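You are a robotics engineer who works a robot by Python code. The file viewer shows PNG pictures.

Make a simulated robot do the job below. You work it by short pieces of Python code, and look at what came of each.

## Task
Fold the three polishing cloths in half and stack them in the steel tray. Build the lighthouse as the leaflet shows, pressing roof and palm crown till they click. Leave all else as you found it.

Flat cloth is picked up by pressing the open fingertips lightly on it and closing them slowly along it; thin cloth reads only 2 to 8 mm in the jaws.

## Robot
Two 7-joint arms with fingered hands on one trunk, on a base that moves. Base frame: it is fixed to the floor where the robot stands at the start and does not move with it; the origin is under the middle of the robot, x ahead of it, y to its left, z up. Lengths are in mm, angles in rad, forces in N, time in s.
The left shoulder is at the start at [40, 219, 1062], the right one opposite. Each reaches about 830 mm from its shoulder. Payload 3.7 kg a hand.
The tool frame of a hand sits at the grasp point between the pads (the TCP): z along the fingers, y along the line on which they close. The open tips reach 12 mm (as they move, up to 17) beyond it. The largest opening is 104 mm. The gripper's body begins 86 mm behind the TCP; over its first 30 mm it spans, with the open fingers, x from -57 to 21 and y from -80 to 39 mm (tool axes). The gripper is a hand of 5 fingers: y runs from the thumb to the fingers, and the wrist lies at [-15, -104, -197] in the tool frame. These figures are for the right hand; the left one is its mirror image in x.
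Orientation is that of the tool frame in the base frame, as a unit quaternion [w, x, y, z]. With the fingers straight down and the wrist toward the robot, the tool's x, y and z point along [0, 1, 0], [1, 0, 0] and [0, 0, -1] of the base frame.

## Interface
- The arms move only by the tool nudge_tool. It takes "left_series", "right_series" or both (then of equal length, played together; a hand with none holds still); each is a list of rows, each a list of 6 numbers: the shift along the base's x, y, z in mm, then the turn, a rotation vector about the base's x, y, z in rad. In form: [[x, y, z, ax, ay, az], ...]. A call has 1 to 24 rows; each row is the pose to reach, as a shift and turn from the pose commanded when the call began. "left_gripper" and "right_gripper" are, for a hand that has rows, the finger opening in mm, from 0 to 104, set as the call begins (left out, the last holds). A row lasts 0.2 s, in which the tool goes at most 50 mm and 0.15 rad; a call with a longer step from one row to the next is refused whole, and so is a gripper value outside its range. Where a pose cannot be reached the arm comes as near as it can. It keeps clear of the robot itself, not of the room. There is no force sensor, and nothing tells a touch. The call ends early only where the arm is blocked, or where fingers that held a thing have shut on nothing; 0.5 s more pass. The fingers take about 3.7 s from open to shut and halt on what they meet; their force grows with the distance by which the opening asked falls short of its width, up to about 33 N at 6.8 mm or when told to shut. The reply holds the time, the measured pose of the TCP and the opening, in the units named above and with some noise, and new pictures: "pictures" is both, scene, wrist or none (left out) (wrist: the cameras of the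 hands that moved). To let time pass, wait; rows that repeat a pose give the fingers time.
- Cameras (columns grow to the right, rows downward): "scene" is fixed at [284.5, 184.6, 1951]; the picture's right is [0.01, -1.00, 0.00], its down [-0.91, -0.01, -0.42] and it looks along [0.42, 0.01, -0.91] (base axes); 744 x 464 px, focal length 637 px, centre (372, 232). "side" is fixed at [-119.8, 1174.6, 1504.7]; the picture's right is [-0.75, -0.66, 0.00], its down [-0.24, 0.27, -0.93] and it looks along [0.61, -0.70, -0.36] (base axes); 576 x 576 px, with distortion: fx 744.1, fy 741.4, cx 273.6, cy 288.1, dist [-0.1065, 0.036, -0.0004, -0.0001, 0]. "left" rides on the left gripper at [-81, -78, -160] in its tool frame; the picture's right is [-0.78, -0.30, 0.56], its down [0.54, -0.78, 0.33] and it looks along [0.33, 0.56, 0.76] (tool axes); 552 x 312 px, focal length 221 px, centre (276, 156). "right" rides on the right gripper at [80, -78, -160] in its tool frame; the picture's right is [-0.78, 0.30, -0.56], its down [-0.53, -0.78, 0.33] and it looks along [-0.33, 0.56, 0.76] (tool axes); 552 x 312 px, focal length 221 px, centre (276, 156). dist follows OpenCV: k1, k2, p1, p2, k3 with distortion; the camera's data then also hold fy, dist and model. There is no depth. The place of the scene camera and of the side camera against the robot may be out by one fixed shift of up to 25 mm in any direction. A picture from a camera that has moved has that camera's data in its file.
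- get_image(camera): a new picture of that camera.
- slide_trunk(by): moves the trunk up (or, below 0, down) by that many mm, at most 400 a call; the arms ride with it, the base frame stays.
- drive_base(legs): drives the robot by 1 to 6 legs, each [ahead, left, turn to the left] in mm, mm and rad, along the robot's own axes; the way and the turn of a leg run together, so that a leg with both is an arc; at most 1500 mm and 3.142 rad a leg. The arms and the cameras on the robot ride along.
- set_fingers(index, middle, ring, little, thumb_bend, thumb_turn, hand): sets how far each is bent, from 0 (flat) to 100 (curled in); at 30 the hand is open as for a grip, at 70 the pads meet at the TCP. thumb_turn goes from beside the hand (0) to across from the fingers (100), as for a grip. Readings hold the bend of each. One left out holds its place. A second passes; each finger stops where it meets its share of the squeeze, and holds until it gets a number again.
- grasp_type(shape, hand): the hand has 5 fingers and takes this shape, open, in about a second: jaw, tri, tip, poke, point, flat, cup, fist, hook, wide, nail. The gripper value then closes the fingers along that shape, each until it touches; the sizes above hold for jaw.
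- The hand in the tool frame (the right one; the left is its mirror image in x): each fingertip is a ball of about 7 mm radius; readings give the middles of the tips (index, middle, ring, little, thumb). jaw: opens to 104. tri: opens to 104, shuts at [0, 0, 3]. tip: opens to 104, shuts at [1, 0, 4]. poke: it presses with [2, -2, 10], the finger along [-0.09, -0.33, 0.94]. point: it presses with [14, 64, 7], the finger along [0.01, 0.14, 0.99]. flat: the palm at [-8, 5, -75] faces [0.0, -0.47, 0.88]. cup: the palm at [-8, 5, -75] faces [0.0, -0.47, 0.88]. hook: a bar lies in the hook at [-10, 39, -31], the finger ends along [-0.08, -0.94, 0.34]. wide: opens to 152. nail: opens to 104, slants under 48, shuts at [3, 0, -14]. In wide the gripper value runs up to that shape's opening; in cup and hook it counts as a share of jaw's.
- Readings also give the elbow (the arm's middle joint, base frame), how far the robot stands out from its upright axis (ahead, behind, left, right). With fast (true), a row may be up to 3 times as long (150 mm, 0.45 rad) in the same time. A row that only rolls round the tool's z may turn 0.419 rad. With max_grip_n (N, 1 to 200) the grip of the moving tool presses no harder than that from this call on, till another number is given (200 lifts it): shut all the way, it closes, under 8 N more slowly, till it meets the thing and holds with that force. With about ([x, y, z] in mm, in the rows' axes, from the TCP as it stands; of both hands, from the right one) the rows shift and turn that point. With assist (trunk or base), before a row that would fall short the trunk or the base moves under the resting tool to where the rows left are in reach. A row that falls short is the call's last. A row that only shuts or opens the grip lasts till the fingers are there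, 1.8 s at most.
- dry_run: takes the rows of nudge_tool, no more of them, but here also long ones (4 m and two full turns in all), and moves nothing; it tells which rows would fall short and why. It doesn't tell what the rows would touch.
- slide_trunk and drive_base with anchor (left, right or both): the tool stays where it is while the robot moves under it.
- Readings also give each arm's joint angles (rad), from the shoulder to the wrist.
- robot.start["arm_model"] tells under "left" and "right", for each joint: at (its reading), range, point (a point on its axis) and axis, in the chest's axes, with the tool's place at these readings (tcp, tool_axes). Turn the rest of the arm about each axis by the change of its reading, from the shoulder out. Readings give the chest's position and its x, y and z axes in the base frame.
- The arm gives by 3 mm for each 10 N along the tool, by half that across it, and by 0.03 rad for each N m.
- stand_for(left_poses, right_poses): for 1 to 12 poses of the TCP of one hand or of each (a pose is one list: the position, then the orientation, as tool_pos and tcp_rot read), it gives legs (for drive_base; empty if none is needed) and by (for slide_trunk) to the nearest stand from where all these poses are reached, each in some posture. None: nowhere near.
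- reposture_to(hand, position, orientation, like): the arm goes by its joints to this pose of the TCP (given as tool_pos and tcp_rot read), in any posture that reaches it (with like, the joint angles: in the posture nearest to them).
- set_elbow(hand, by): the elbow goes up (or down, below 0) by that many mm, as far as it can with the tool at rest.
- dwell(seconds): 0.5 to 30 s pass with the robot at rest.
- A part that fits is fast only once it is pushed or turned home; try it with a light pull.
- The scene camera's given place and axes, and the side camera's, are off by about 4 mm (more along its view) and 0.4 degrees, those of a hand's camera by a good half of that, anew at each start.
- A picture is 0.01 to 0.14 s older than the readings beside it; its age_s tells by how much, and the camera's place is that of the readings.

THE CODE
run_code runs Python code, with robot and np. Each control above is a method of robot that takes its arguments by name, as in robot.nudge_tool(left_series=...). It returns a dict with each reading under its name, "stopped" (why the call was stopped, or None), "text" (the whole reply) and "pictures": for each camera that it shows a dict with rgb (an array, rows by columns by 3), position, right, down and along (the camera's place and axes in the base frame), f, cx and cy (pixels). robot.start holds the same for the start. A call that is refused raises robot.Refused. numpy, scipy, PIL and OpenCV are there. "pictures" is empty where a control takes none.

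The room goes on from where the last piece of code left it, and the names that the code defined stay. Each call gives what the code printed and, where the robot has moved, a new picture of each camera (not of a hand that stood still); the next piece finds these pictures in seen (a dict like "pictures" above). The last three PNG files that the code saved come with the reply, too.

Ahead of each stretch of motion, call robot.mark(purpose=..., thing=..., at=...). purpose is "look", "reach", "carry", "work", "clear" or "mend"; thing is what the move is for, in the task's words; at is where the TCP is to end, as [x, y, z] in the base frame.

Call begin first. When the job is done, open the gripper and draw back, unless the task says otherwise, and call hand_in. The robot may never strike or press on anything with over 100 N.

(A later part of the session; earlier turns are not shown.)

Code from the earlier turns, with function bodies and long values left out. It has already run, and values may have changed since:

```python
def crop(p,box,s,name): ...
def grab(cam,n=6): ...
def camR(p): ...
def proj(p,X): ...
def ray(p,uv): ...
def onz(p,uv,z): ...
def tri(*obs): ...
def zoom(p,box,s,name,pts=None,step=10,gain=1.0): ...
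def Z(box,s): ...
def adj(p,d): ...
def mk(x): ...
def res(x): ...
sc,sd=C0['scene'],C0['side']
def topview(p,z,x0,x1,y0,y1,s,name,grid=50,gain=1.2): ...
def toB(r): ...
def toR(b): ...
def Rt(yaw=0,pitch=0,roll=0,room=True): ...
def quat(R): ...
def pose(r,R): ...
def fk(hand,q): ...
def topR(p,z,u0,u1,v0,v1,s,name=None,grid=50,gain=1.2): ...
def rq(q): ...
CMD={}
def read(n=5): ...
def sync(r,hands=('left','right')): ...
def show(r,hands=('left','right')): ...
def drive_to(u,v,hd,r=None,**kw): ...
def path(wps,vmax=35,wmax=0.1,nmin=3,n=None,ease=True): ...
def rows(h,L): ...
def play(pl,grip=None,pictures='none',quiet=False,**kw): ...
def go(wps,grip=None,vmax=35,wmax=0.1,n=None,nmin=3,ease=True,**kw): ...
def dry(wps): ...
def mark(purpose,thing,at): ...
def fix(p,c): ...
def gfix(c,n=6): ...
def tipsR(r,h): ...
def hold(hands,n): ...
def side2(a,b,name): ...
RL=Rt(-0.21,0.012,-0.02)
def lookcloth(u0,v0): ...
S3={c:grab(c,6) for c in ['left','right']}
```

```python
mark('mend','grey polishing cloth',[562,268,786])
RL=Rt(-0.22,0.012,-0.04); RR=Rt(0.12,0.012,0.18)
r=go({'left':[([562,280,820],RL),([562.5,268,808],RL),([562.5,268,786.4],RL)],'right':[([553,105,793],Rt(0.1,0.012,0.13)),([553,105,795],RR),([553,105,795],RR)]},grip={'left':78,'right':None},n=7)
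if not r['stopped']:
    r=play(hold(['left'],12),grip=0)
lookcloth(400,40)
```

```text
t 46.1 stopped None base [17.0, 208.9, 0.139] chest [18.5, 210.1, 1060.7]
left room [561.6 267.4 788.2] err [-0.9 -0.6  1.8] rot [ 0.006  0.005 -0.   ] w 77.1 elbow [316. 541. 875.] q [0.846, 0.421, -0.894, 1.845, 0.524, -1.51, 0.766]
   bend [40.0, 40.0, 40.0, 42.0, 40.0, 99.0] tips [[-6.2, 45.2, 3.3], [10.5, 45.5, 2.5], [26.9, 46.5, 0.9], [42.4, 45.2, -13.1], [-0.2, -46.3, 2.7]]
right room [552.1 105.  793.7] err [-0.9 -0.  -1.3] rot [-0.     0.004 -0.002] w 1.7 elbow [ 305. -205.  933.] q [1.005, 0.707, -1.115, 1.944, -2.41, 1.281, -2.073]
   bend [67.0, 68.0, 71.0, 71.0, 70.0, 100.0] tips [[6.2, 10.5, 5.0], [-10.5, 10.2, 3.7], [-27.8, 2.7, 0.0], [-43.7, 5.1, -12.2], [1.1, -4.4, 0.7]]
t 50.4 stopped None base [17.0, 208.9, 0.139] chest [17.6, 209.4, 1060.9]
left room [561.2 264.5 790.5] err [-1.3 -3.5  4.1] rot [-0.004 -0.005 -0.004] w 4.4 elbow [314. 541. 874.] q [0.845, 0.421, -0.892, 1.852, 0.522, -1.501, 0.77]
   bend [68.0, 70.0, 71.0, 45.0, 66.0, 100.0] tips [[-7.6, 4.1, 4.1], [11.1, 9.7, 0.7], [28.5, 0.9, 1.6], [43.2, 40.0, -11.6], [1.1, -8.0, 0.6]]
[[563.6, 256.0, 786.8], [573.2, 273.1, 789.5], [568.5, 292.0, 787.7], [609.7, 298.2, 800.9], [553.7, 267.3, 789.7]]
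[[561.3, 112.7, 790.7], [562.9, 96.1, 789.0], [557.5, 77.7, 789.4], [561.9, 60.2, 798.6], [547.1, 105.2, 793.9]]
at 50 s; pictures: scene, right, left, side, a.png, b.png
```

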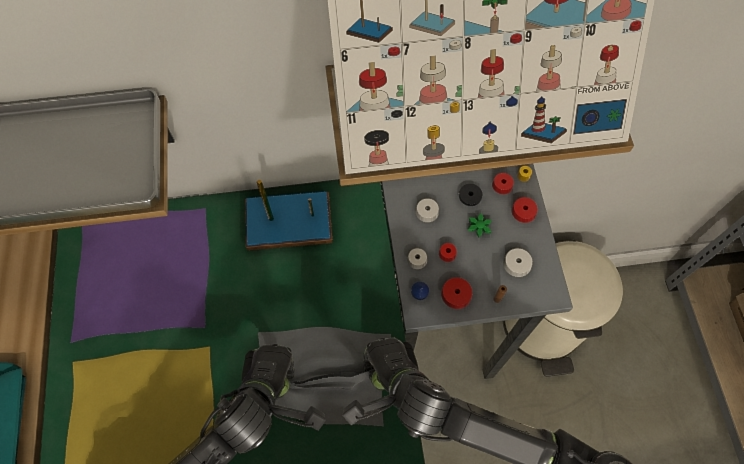

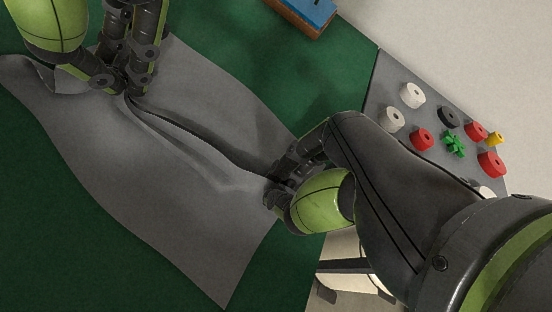

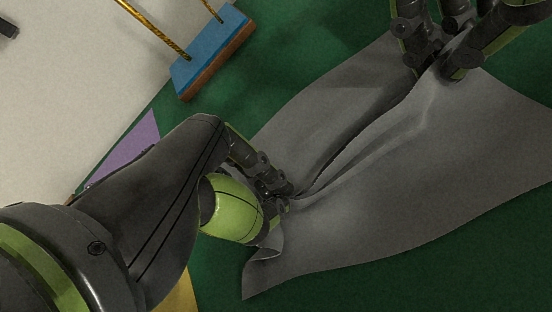

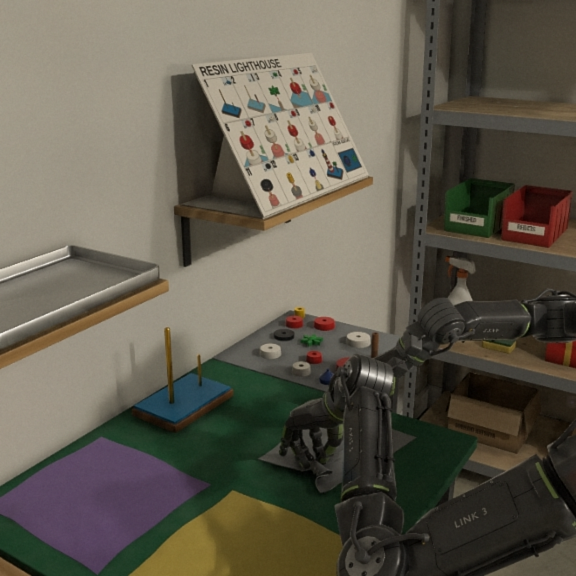

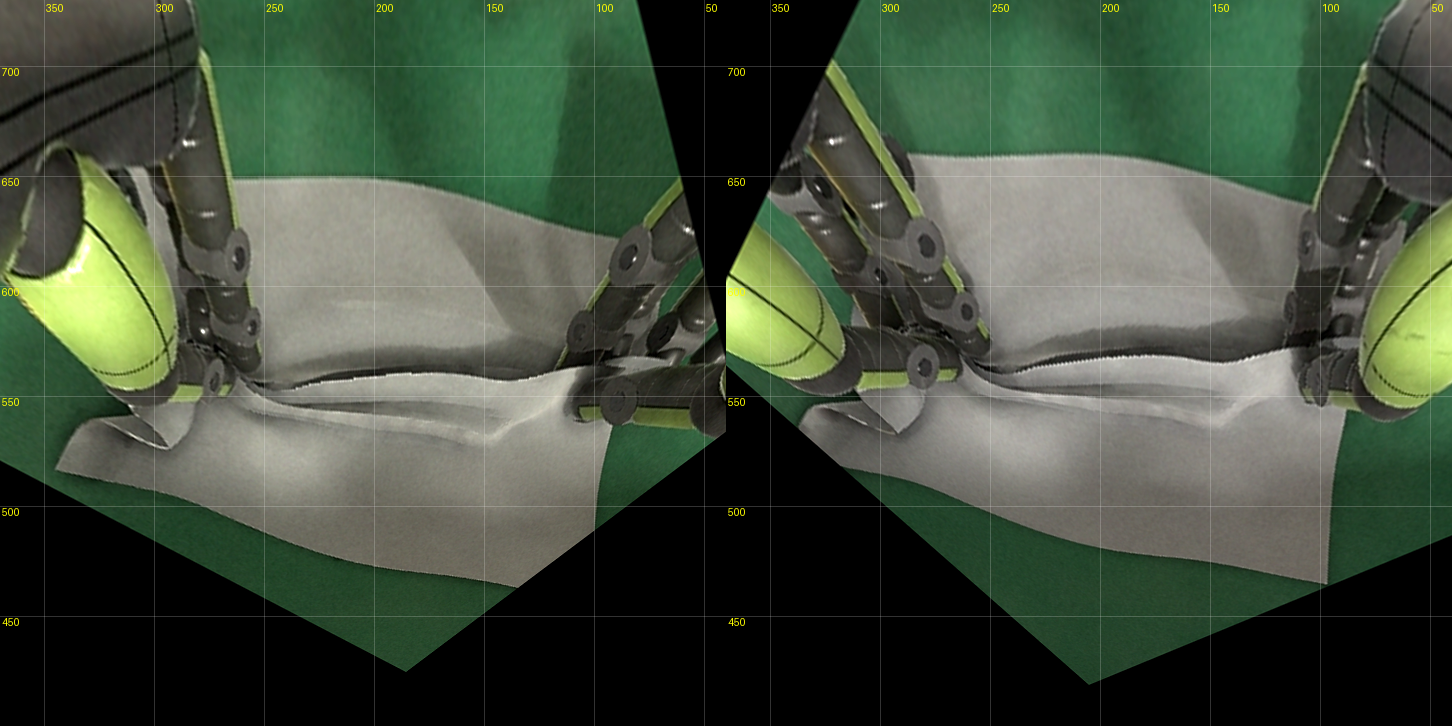

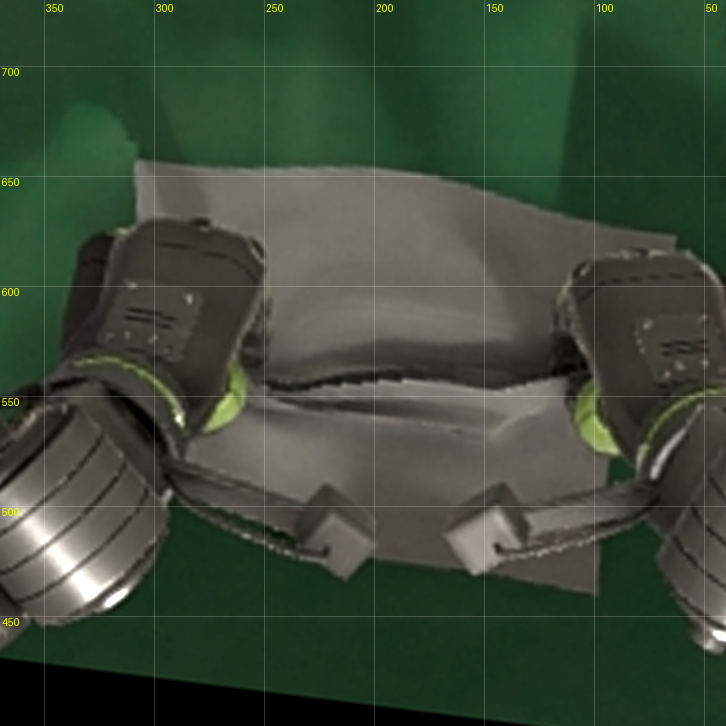

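```python
mark('carry','grey polishing cloth',[560,267,940])
RL=Rt(-0.17,0.1,-0.14); RR=Rt(0.15,0.1,0.17)
r=go({'left':[([561,266,810],Rt(-0.22,0.012,-0.06)),([560,267,940],RL)],'right':[([553,104,812],Rt(0.12,0.012,0.18)),([557,103,940],RR)]},n=8)
S4={c:grab(c,4) for c in ['left','right']}
zoom(S4['left'],(200,0,552,312),3.5,'a.png',gain=1.8); zoom(S4['right'],(0,0,352,312),3.5,'b.png',gain=1.8); zoom(gfix('side',4),(200,280,440,500),5,'c.png',gain=1.6)
```

```text
t 52.6 stopped None base [17.0, 208.9, 0.139] chest [19.2, 210.3, 1061.8]
left room [559.4 266.9 938.2] err [-0.6 -0.1 -1.8] rot [ 0.004 -0.     0.002] w 4.6 elbow [355. 532. 931.] q [1.066, 0.386, -0.723, 1.957, 0.681, -1.752, 0.859]
   bend [68.0, 70.0, 71.0, 45.0, 66.0, 100.0] tips [[-6.9, 6.0, 4.4], [11.1, 9.7, 0.7], [27.5, 0.8, 0.6], [43.2, 40.0, -11.6], [0.9, -6.9, 1.0]]
right room [555.9 102.6 939. ] err [-1.1 -0.4 -1. ] rot [-0.001  0.007 -0.004] w 1.7 elbow [ 332. -205.  999.] q [1.274, 0.702, -0.995, 2.009, -2.196, 1.492, -2.1]
   bend [67.0, 68.0, 71.0, 71.0, 70.0, 100.0] tips [[6.2, 10.5, 5.0], [-10.5, 10.2, 3.7], [-27.8, 2.7, 0.0], [-43.7, 5.1, -12.2], [1.1, -4.4, 0.7]]
at 61 s; pictures: scene, right, left, side, a.png, b.png, c.png
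```

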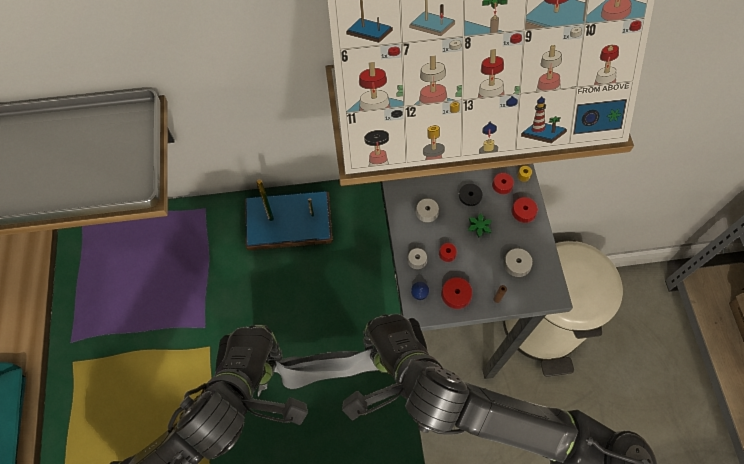

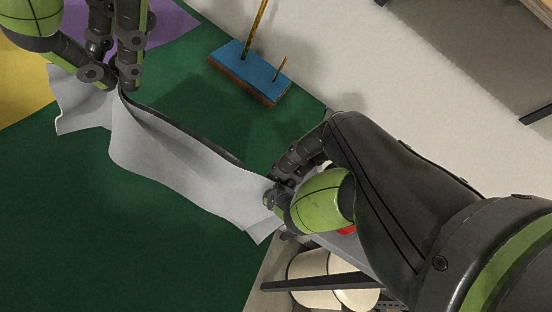

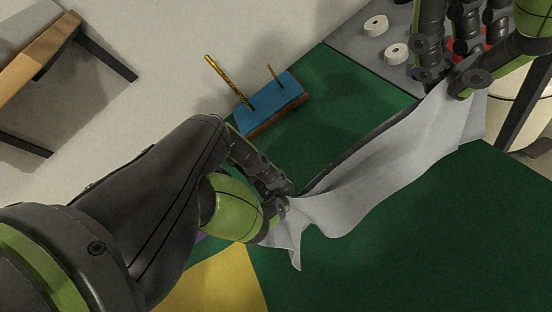

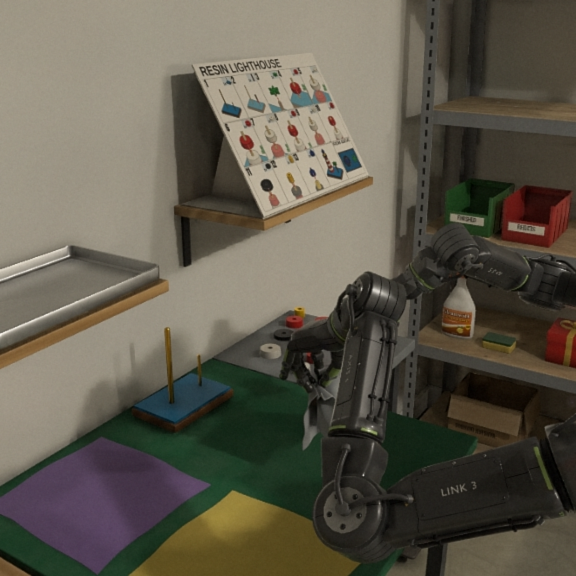

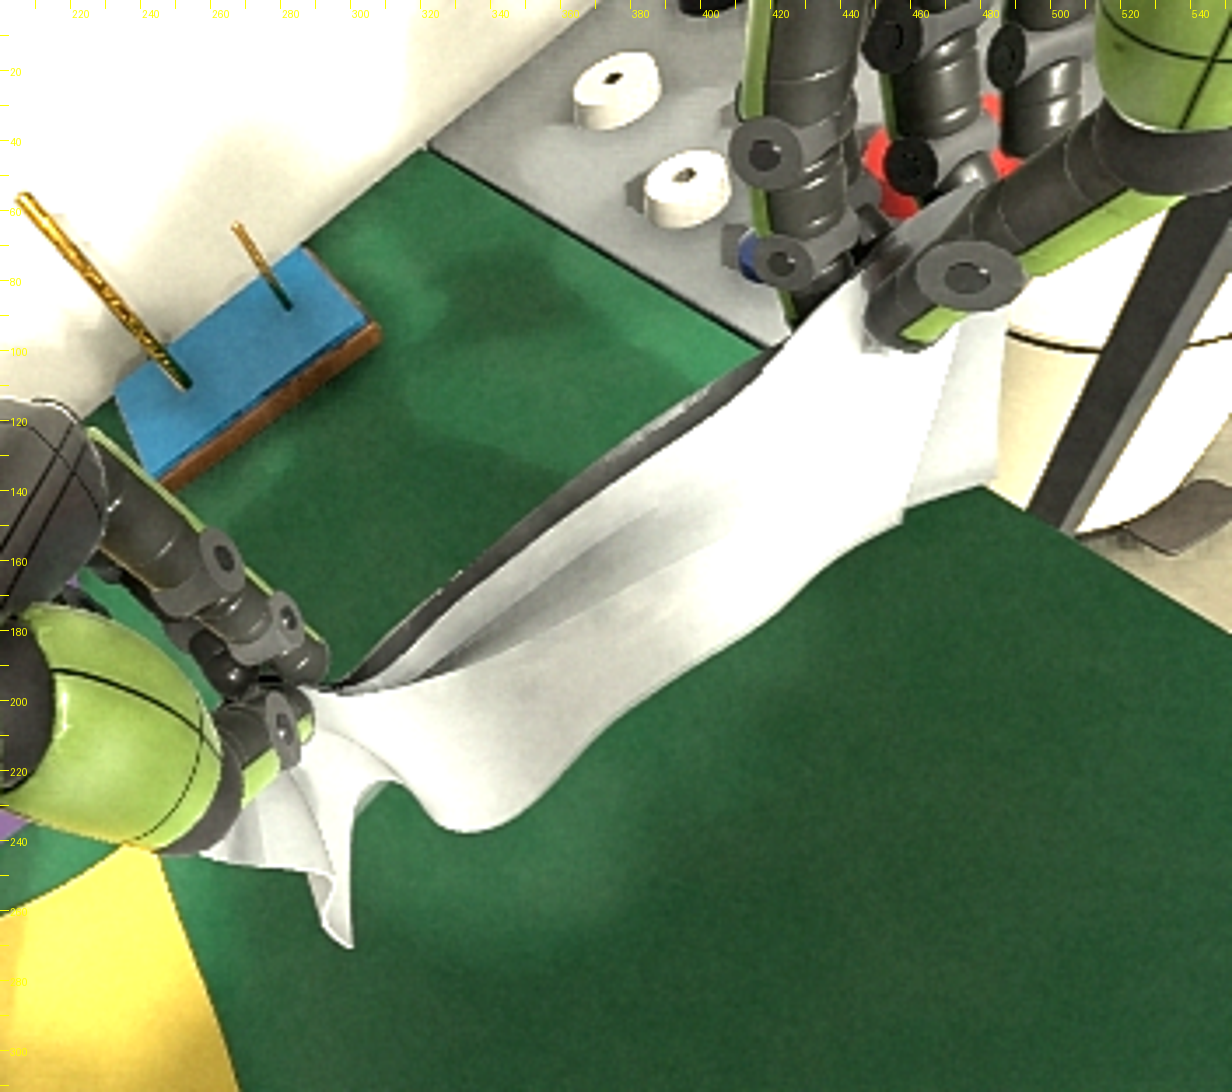

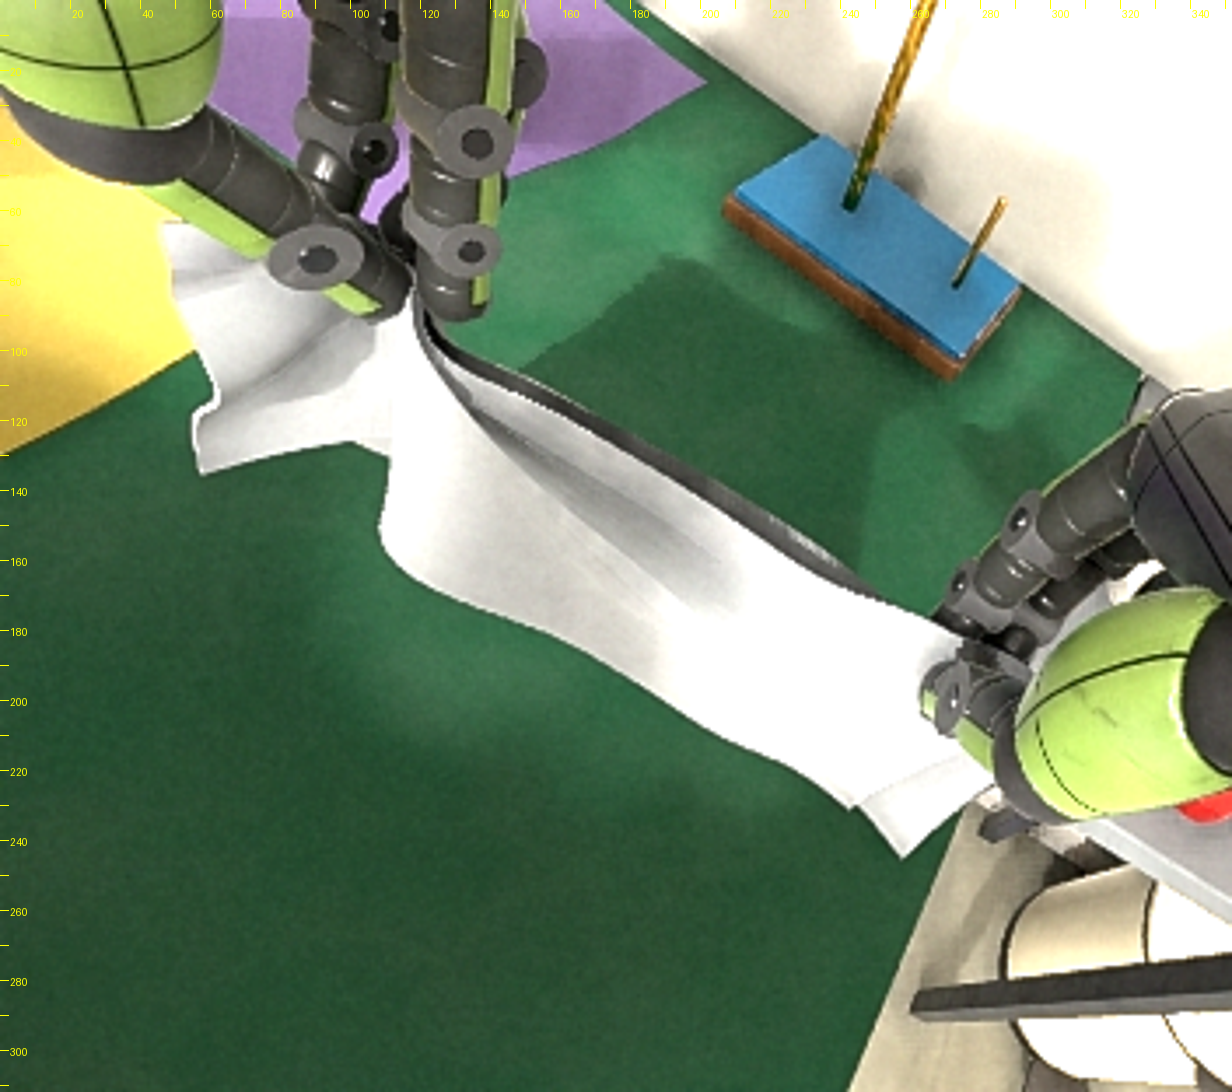

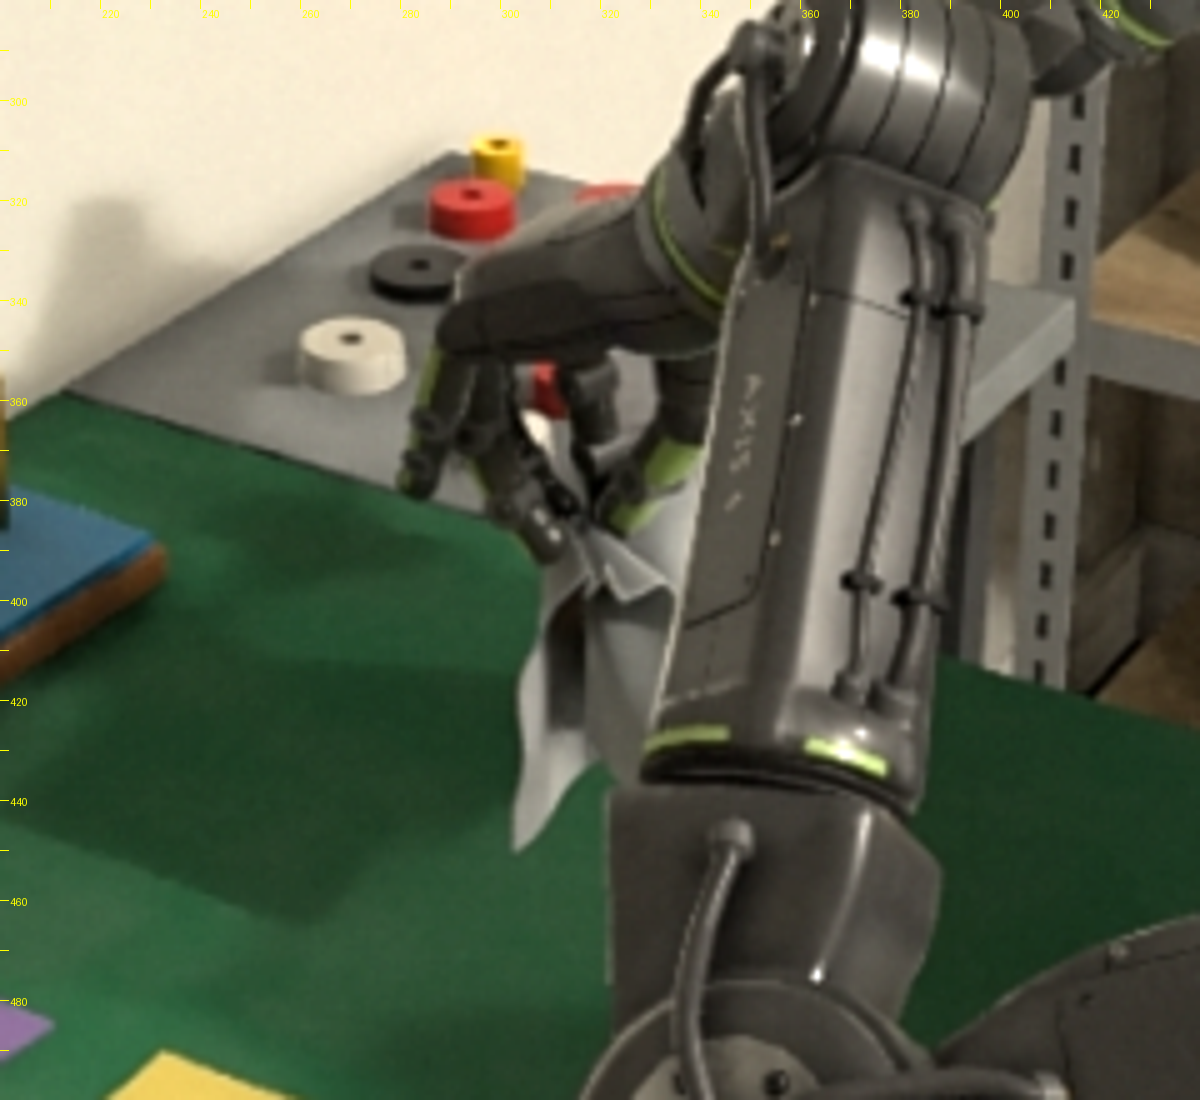

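```python
zl=Z((200,0),3.5); zr=Z((0,0),3.5)
L=dict(S4['left']); L['position']=L['position']+toB([3.5,0,0]); Rr=dict(S4['right']); Rr['position']=Rr['position']+toB([-6,0,0])
for n,a,b in [('NL',(352,947),(200,472)),('NR',(903,522),(852,808)),('FR',(998,478),(903,858))]:
    X,e=tri((L,zl(*a)),(Rr,zr(*b))); print(n,toR(X).round(0),e)
o,d=ray(sd,(303.2,450)); 
for v in (280,300,320): t=(v-toR(o)[1])/toR(d)[1]; print('FL',toR(o+t*d).round(0))
```

```text
NL [526. 306. 852.] [0.4, 0.4]
NR [552.  91. 826.] [1.1, 1.1]
FR [544.  67. 833.] [0.5, 0.5]
FL [584. 280. 809.]
FL [572. 300. 824.]
FL [560. 320. 839.]
at 61 s; pictures: none, as the robot has not moved
```

```python
mark('carry','grey polishing cloth',[640,612,1110])
r=robot.slide_trunk(by=170); sync(r); show(r)
leg=drive_to(125,550,0); print(leg)
r=robot.drive_base(legs=[leg]); sync(r); show(r); print(r['stands out'])
def RLt(p): return Rt(-0.12,p,-0.2)
def RRt(p): return Rt(0.12,p,0.2)
dry({'left':[([700,630,1280],RLt(0.5)),([925,630,1260],RLt(0.7)),([925,630,1215],RLt(0.7)),([810,630,1125],RLt(0.6))],'right':[([700,466,1280],RRt(0.5)),([925,466,1260],RRt(0.7)),([925,466,1215],RRt(0.7)),([810,466,1125],RRt(0.6))]})
for R,p,c in ((RLt(0.7),[925,630,1260],[-81,-78,-160]),(RRt(0.7),[925,466,1260],[80,-78,-160]),(CMD['left'][1],toR(CMD['left'][0]),[-81,-78,-160]),(CMD['right'][1],toR(CMD['right'][0]),[80,-78,-160])): print(np.array(p)+toR(R.apply(c)))
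```

```text
t 64.8 stopped None base [17.0, 208.9, 0.139] chest [20.7, 210.6, 1230.9]
left room [ 559.   266.5 1107.3] err [0. 0. 0.] rot [0. 0. 0.] w 4.6 elbow [ 354.  534. 1102.] q [1.072, 0.393, -0.731, 1.965, 0.688, -1.751, 0.869]
   bend [68.0, 70.0, 71.0, 45.0, 67.0, 100.0] tips [[-6.9, 6.0, 4.4], [11.1, 9.7, 0.7], [27.5, 0.8, 0.6], [43.2, 40.0, -11.6], [0.9, -6.9, 1.0]]
right room [ 556.4  102.2 1107.4] err [0. 0. 0.] rot [0. 0. 0.] w 1.7 elbow [ 331. -203. 1165.] q [1.262, 0.698, -0.979, 2.012, -2.201, 1.503, -2.103]
   bend [67.0, 68.0, 71.0, 71.0, 70.0, 100.0] tips [[6.2, 10.5, 5.0], [-10.5, 10.2, 3.7], [-27.8, 2.7, 0.0], [-43.7, 5.1, -12.2], [1.1, -4.4, 0.7]]
[79.59753654552523, 345.38481071109186, -0.0010000000000000009]
t 68.0 stopped None base [45.4, 563.9, 0.136] chest [50.5, 566.2, 1230.7]
left room [ 638.2  613.1 1108. ] err [0. 0. 0.] rot [0. 0. 0.] w 4.6 elbow [ 433.  881. 1102.] q [1.073, 0.391, -0.73, 1.96, 0.689, -1.751, 0.866]
   bend [68.0, 70.0, 71.0, 45.0, 67.0, 100.0] tips [[-6.9, 6.0, 4.4], [11.1, 9.7, 0.7], [27.5, 0.8, 0.6], [43.2, 40.0, -11.6], [0.9, -6.9, 1.0]]
right room [ 633.9  449.4 1108.7] err [0. 0. 0.] rot [0. 0. 0.] w 1.7 elbow [ 409.  143. 1166.] q [1.265, 0.696, -0.979, 2.011, -2.199, 1.506, -2.103]
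   bend [67.0, 68.0, 71.0, 71.0, 70.0, 100.0] tips [[6.2, 10.5, 5.0], [-10.5, 10.2, 3.7], [-27.8, 2.7, 0.0], [-43.7, 5.1, -12.2], [1.1, -4.4, 0.7]]
[570.0, 290.0, 400.0, 480.0]
every row is in reach
left fingertips at the last pose, as now bent (base frame): [[722.0, 728.0, 1125.0], [724.0, 747.0, 1128.0], [715.0, 762.0, 1119.0], [741.0, 784.0, 1148.0], [710.0, 735.0, 1120.0]]
right fingertips at the last pose, as now bent (base frame): [[747.0, 580.0, 1128.0], [751.0, 565.0, 1125.0], [747.0, 546.0, 1121.0], [747.0, 528.0, 1129.0], [735.0, 573.0, 1122.0]]
[ 755.65   584.893 1346.78 ]
[ 755.767  510.134 1346.582]
[ 535.577  570.513 1268.918]
[ 534.866  489.303 1272.018]
at 69 s; pictures: scene, right, left, side
```

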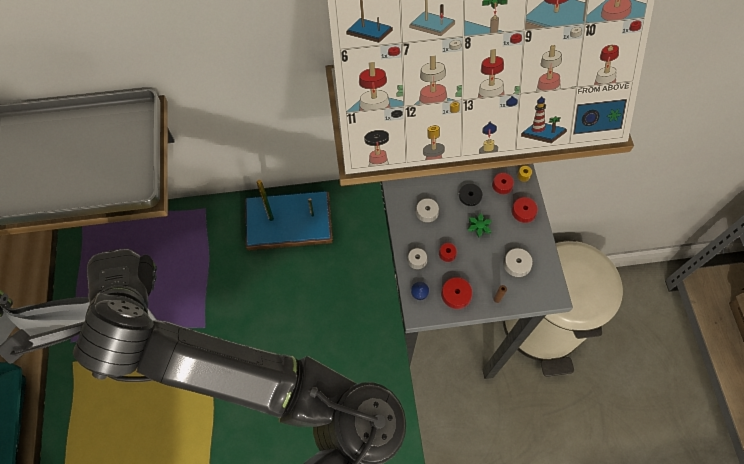

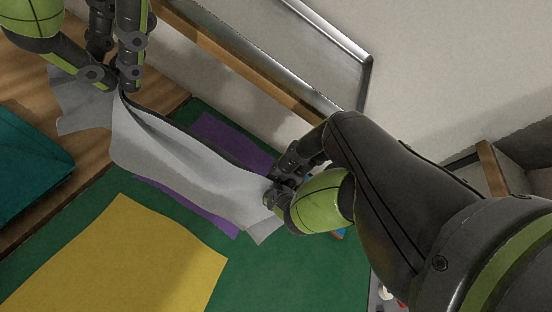

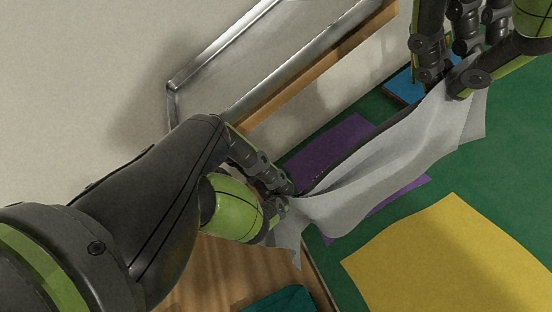

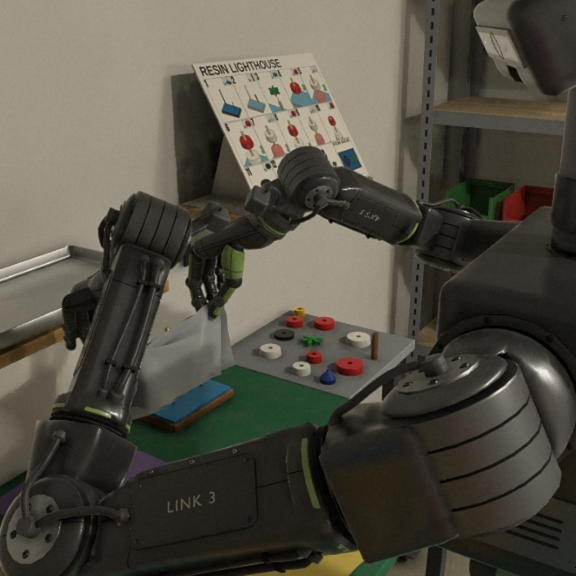

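```python
S5={c:grab(c,4) for c in ['left','right']}
side2(topR(S5['left'],1130,720,1020,350,800,1.7,gain=1.3),topR(S5['right'],1130,720,1020,350,800,1.7,gain=1.3),'a.png')
side2(topR(S5['left'],779.5,350,700,350,800,1.7,gain=1.3),topR(S5['right'],779.5,350,700,350,800,1.7,gain=1.3),'b.png')
zoom(gfix('side',4),(100,280,260,440),6,'c.png',gain=1.5)
```

```text
at 69 s; pictures: a.png, b.png, c.png
```

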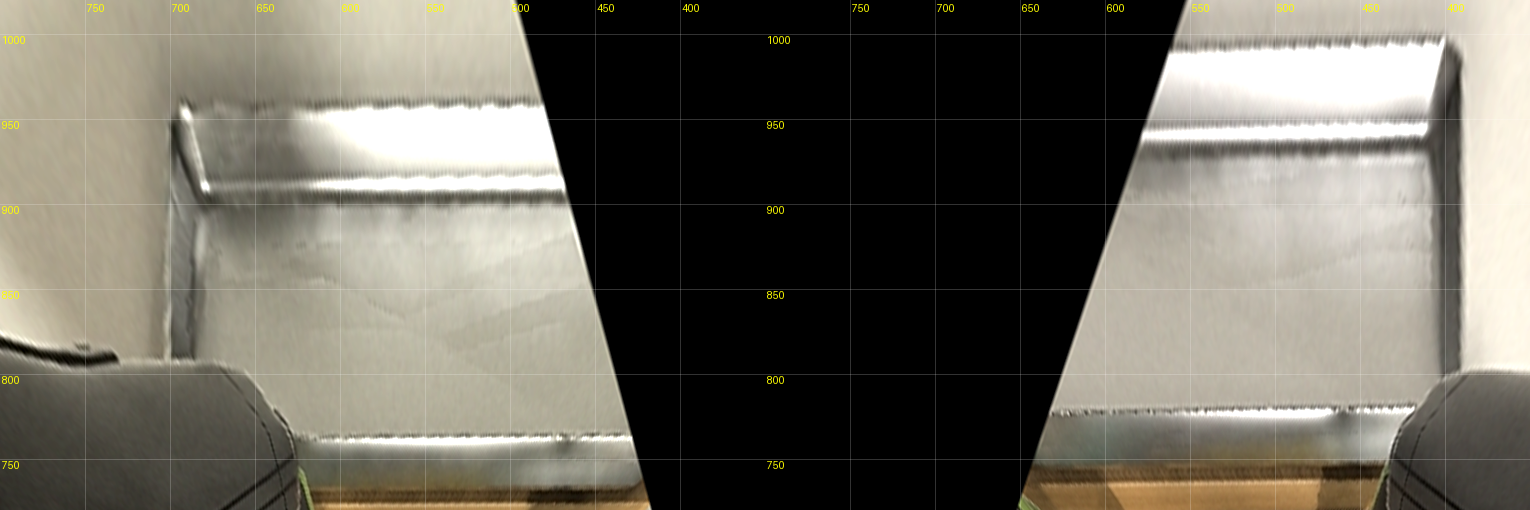

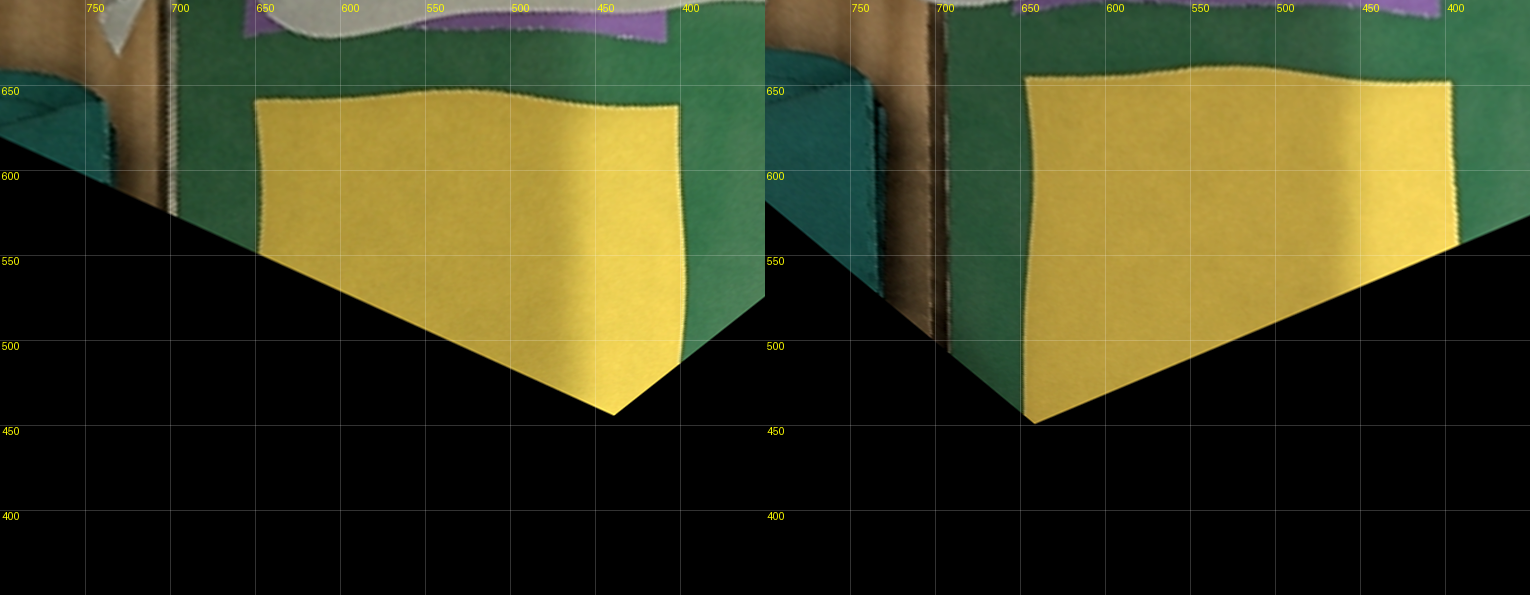

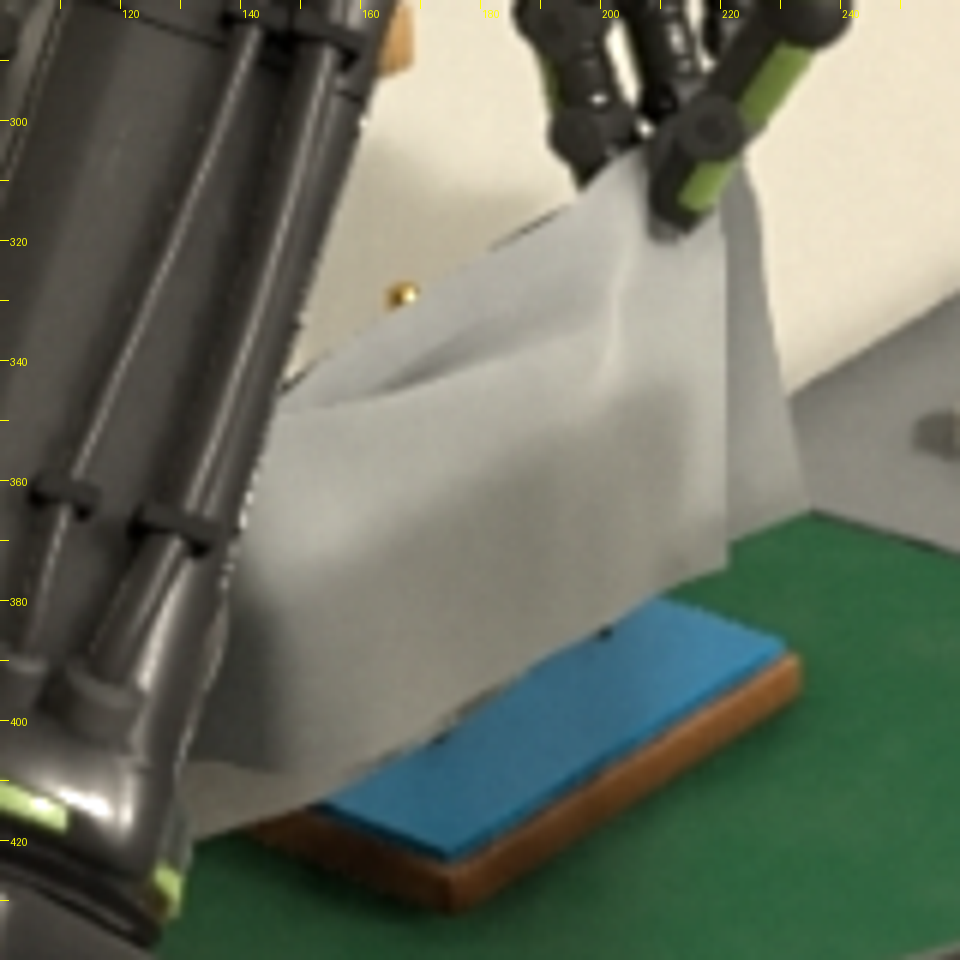

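```python
mark('carry','grey polishing cloth',[812,623,1125])
def two(L,vl,vr,du=0): return {'left':[([u,vl,z],RLt(p)) for u,z,p in L],'right':[([u+du,vr,z],RRt(p)) for u,z,p in L]}
r=go(two([(650,1200,0.25),(720,1268,0.4),(850,1275,0.55),(924,1258,0.6)],623,459,3),vmax=36)
S5={c:grab(c,2) for c in ['left','right']}
```

```text
t 72.4 stopped None base [45.3, 563.9, 0.136] chest [50.1, 565.4, 1232.9]
left room [ 923.4  622.6 1259.7] err [-0.6 -0.4  1.7] rot [ 0.005 -0.     0.002] w 4.6 elbow [ 482.  778. 1233.] q [1.518, 0.059, -0.668, 0.726, 0.469, -0.853, 0.497]
   bend [68.0, 69.0, 72.0, 46.0, 67.0, 100.0] tips [[-6.9, 6.0, 4.4], [11.0, 9.4, 1.6], [27.5, 0.8, 0.6], [43.5, 39.3, -11.0], [1.3, -5.4, -0.5]]
right room [ 926.8  458.1 1258.4] err [-0.2 -0.9  0.4] rot [-0.002 -0.001 -0.   ] w 1.5 elbow [ 478.  294. 1254.] q [1.602, 0.178, -0.991, 0.721, -2.395, 0.761, -2.562]
   bend [66.0, 67.0, 71.0, 71.0, 70.0, 100.0] tips [[6.2, 10.5, 5.0], [-10.5, 10.2, 3.7], [-27.8, 2.7, 0.0], [-43.7, 5.1, -12.2], [1.5, -3.2, 1.2]]
at 73 s; pictures: scene, right, left, side
```

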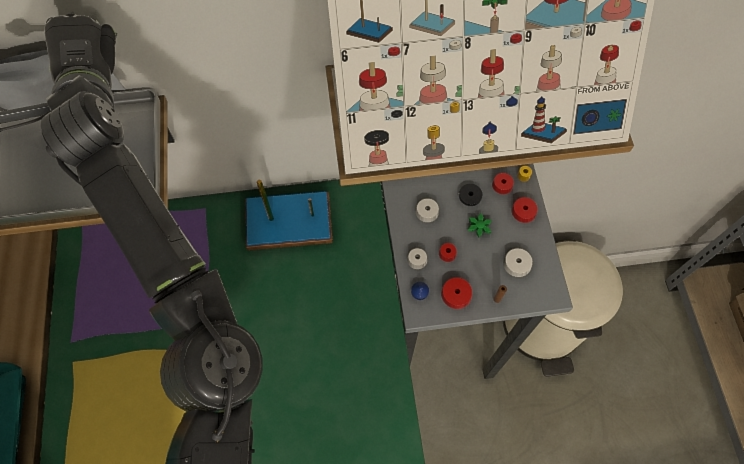

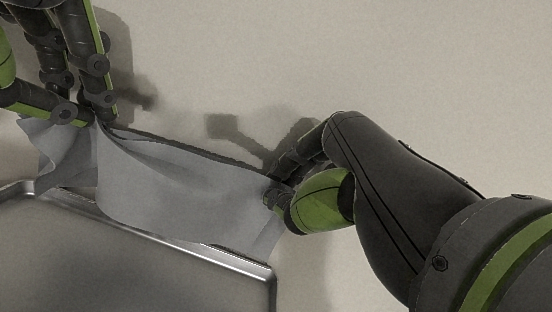

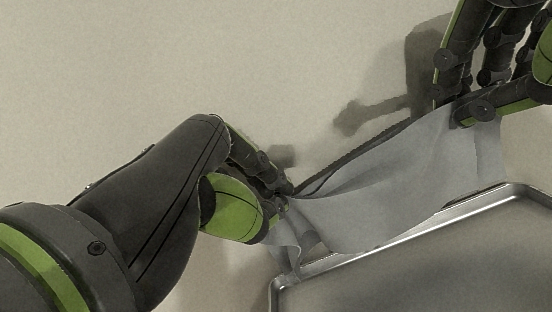

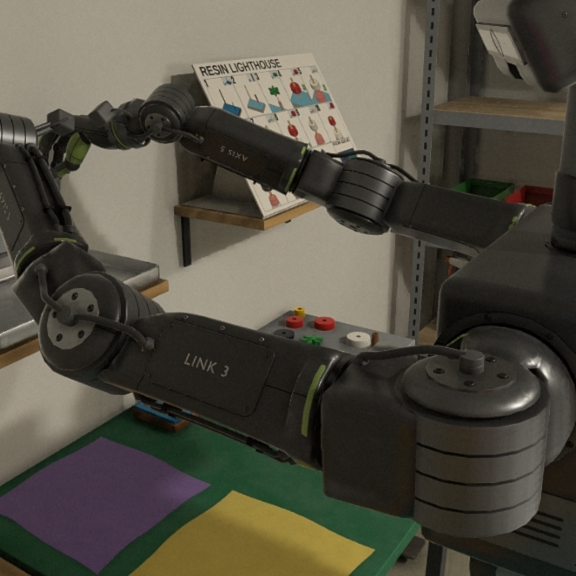

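```python
S5={c:grab(c,5) for c in ['left','right']}
zoom(S5['left'],(230,80,552,312),4.4,'a.png',gain=1.6); zoom(S5['right'],(0,80,322,312),4.4,'b.png',gain=1.6); zoom(gfix('scene',4),(0,0,200,230),5,'c.png',gain=1.4)
```

```text
at 73 s; pictures: a.png, b.png, c.png
```

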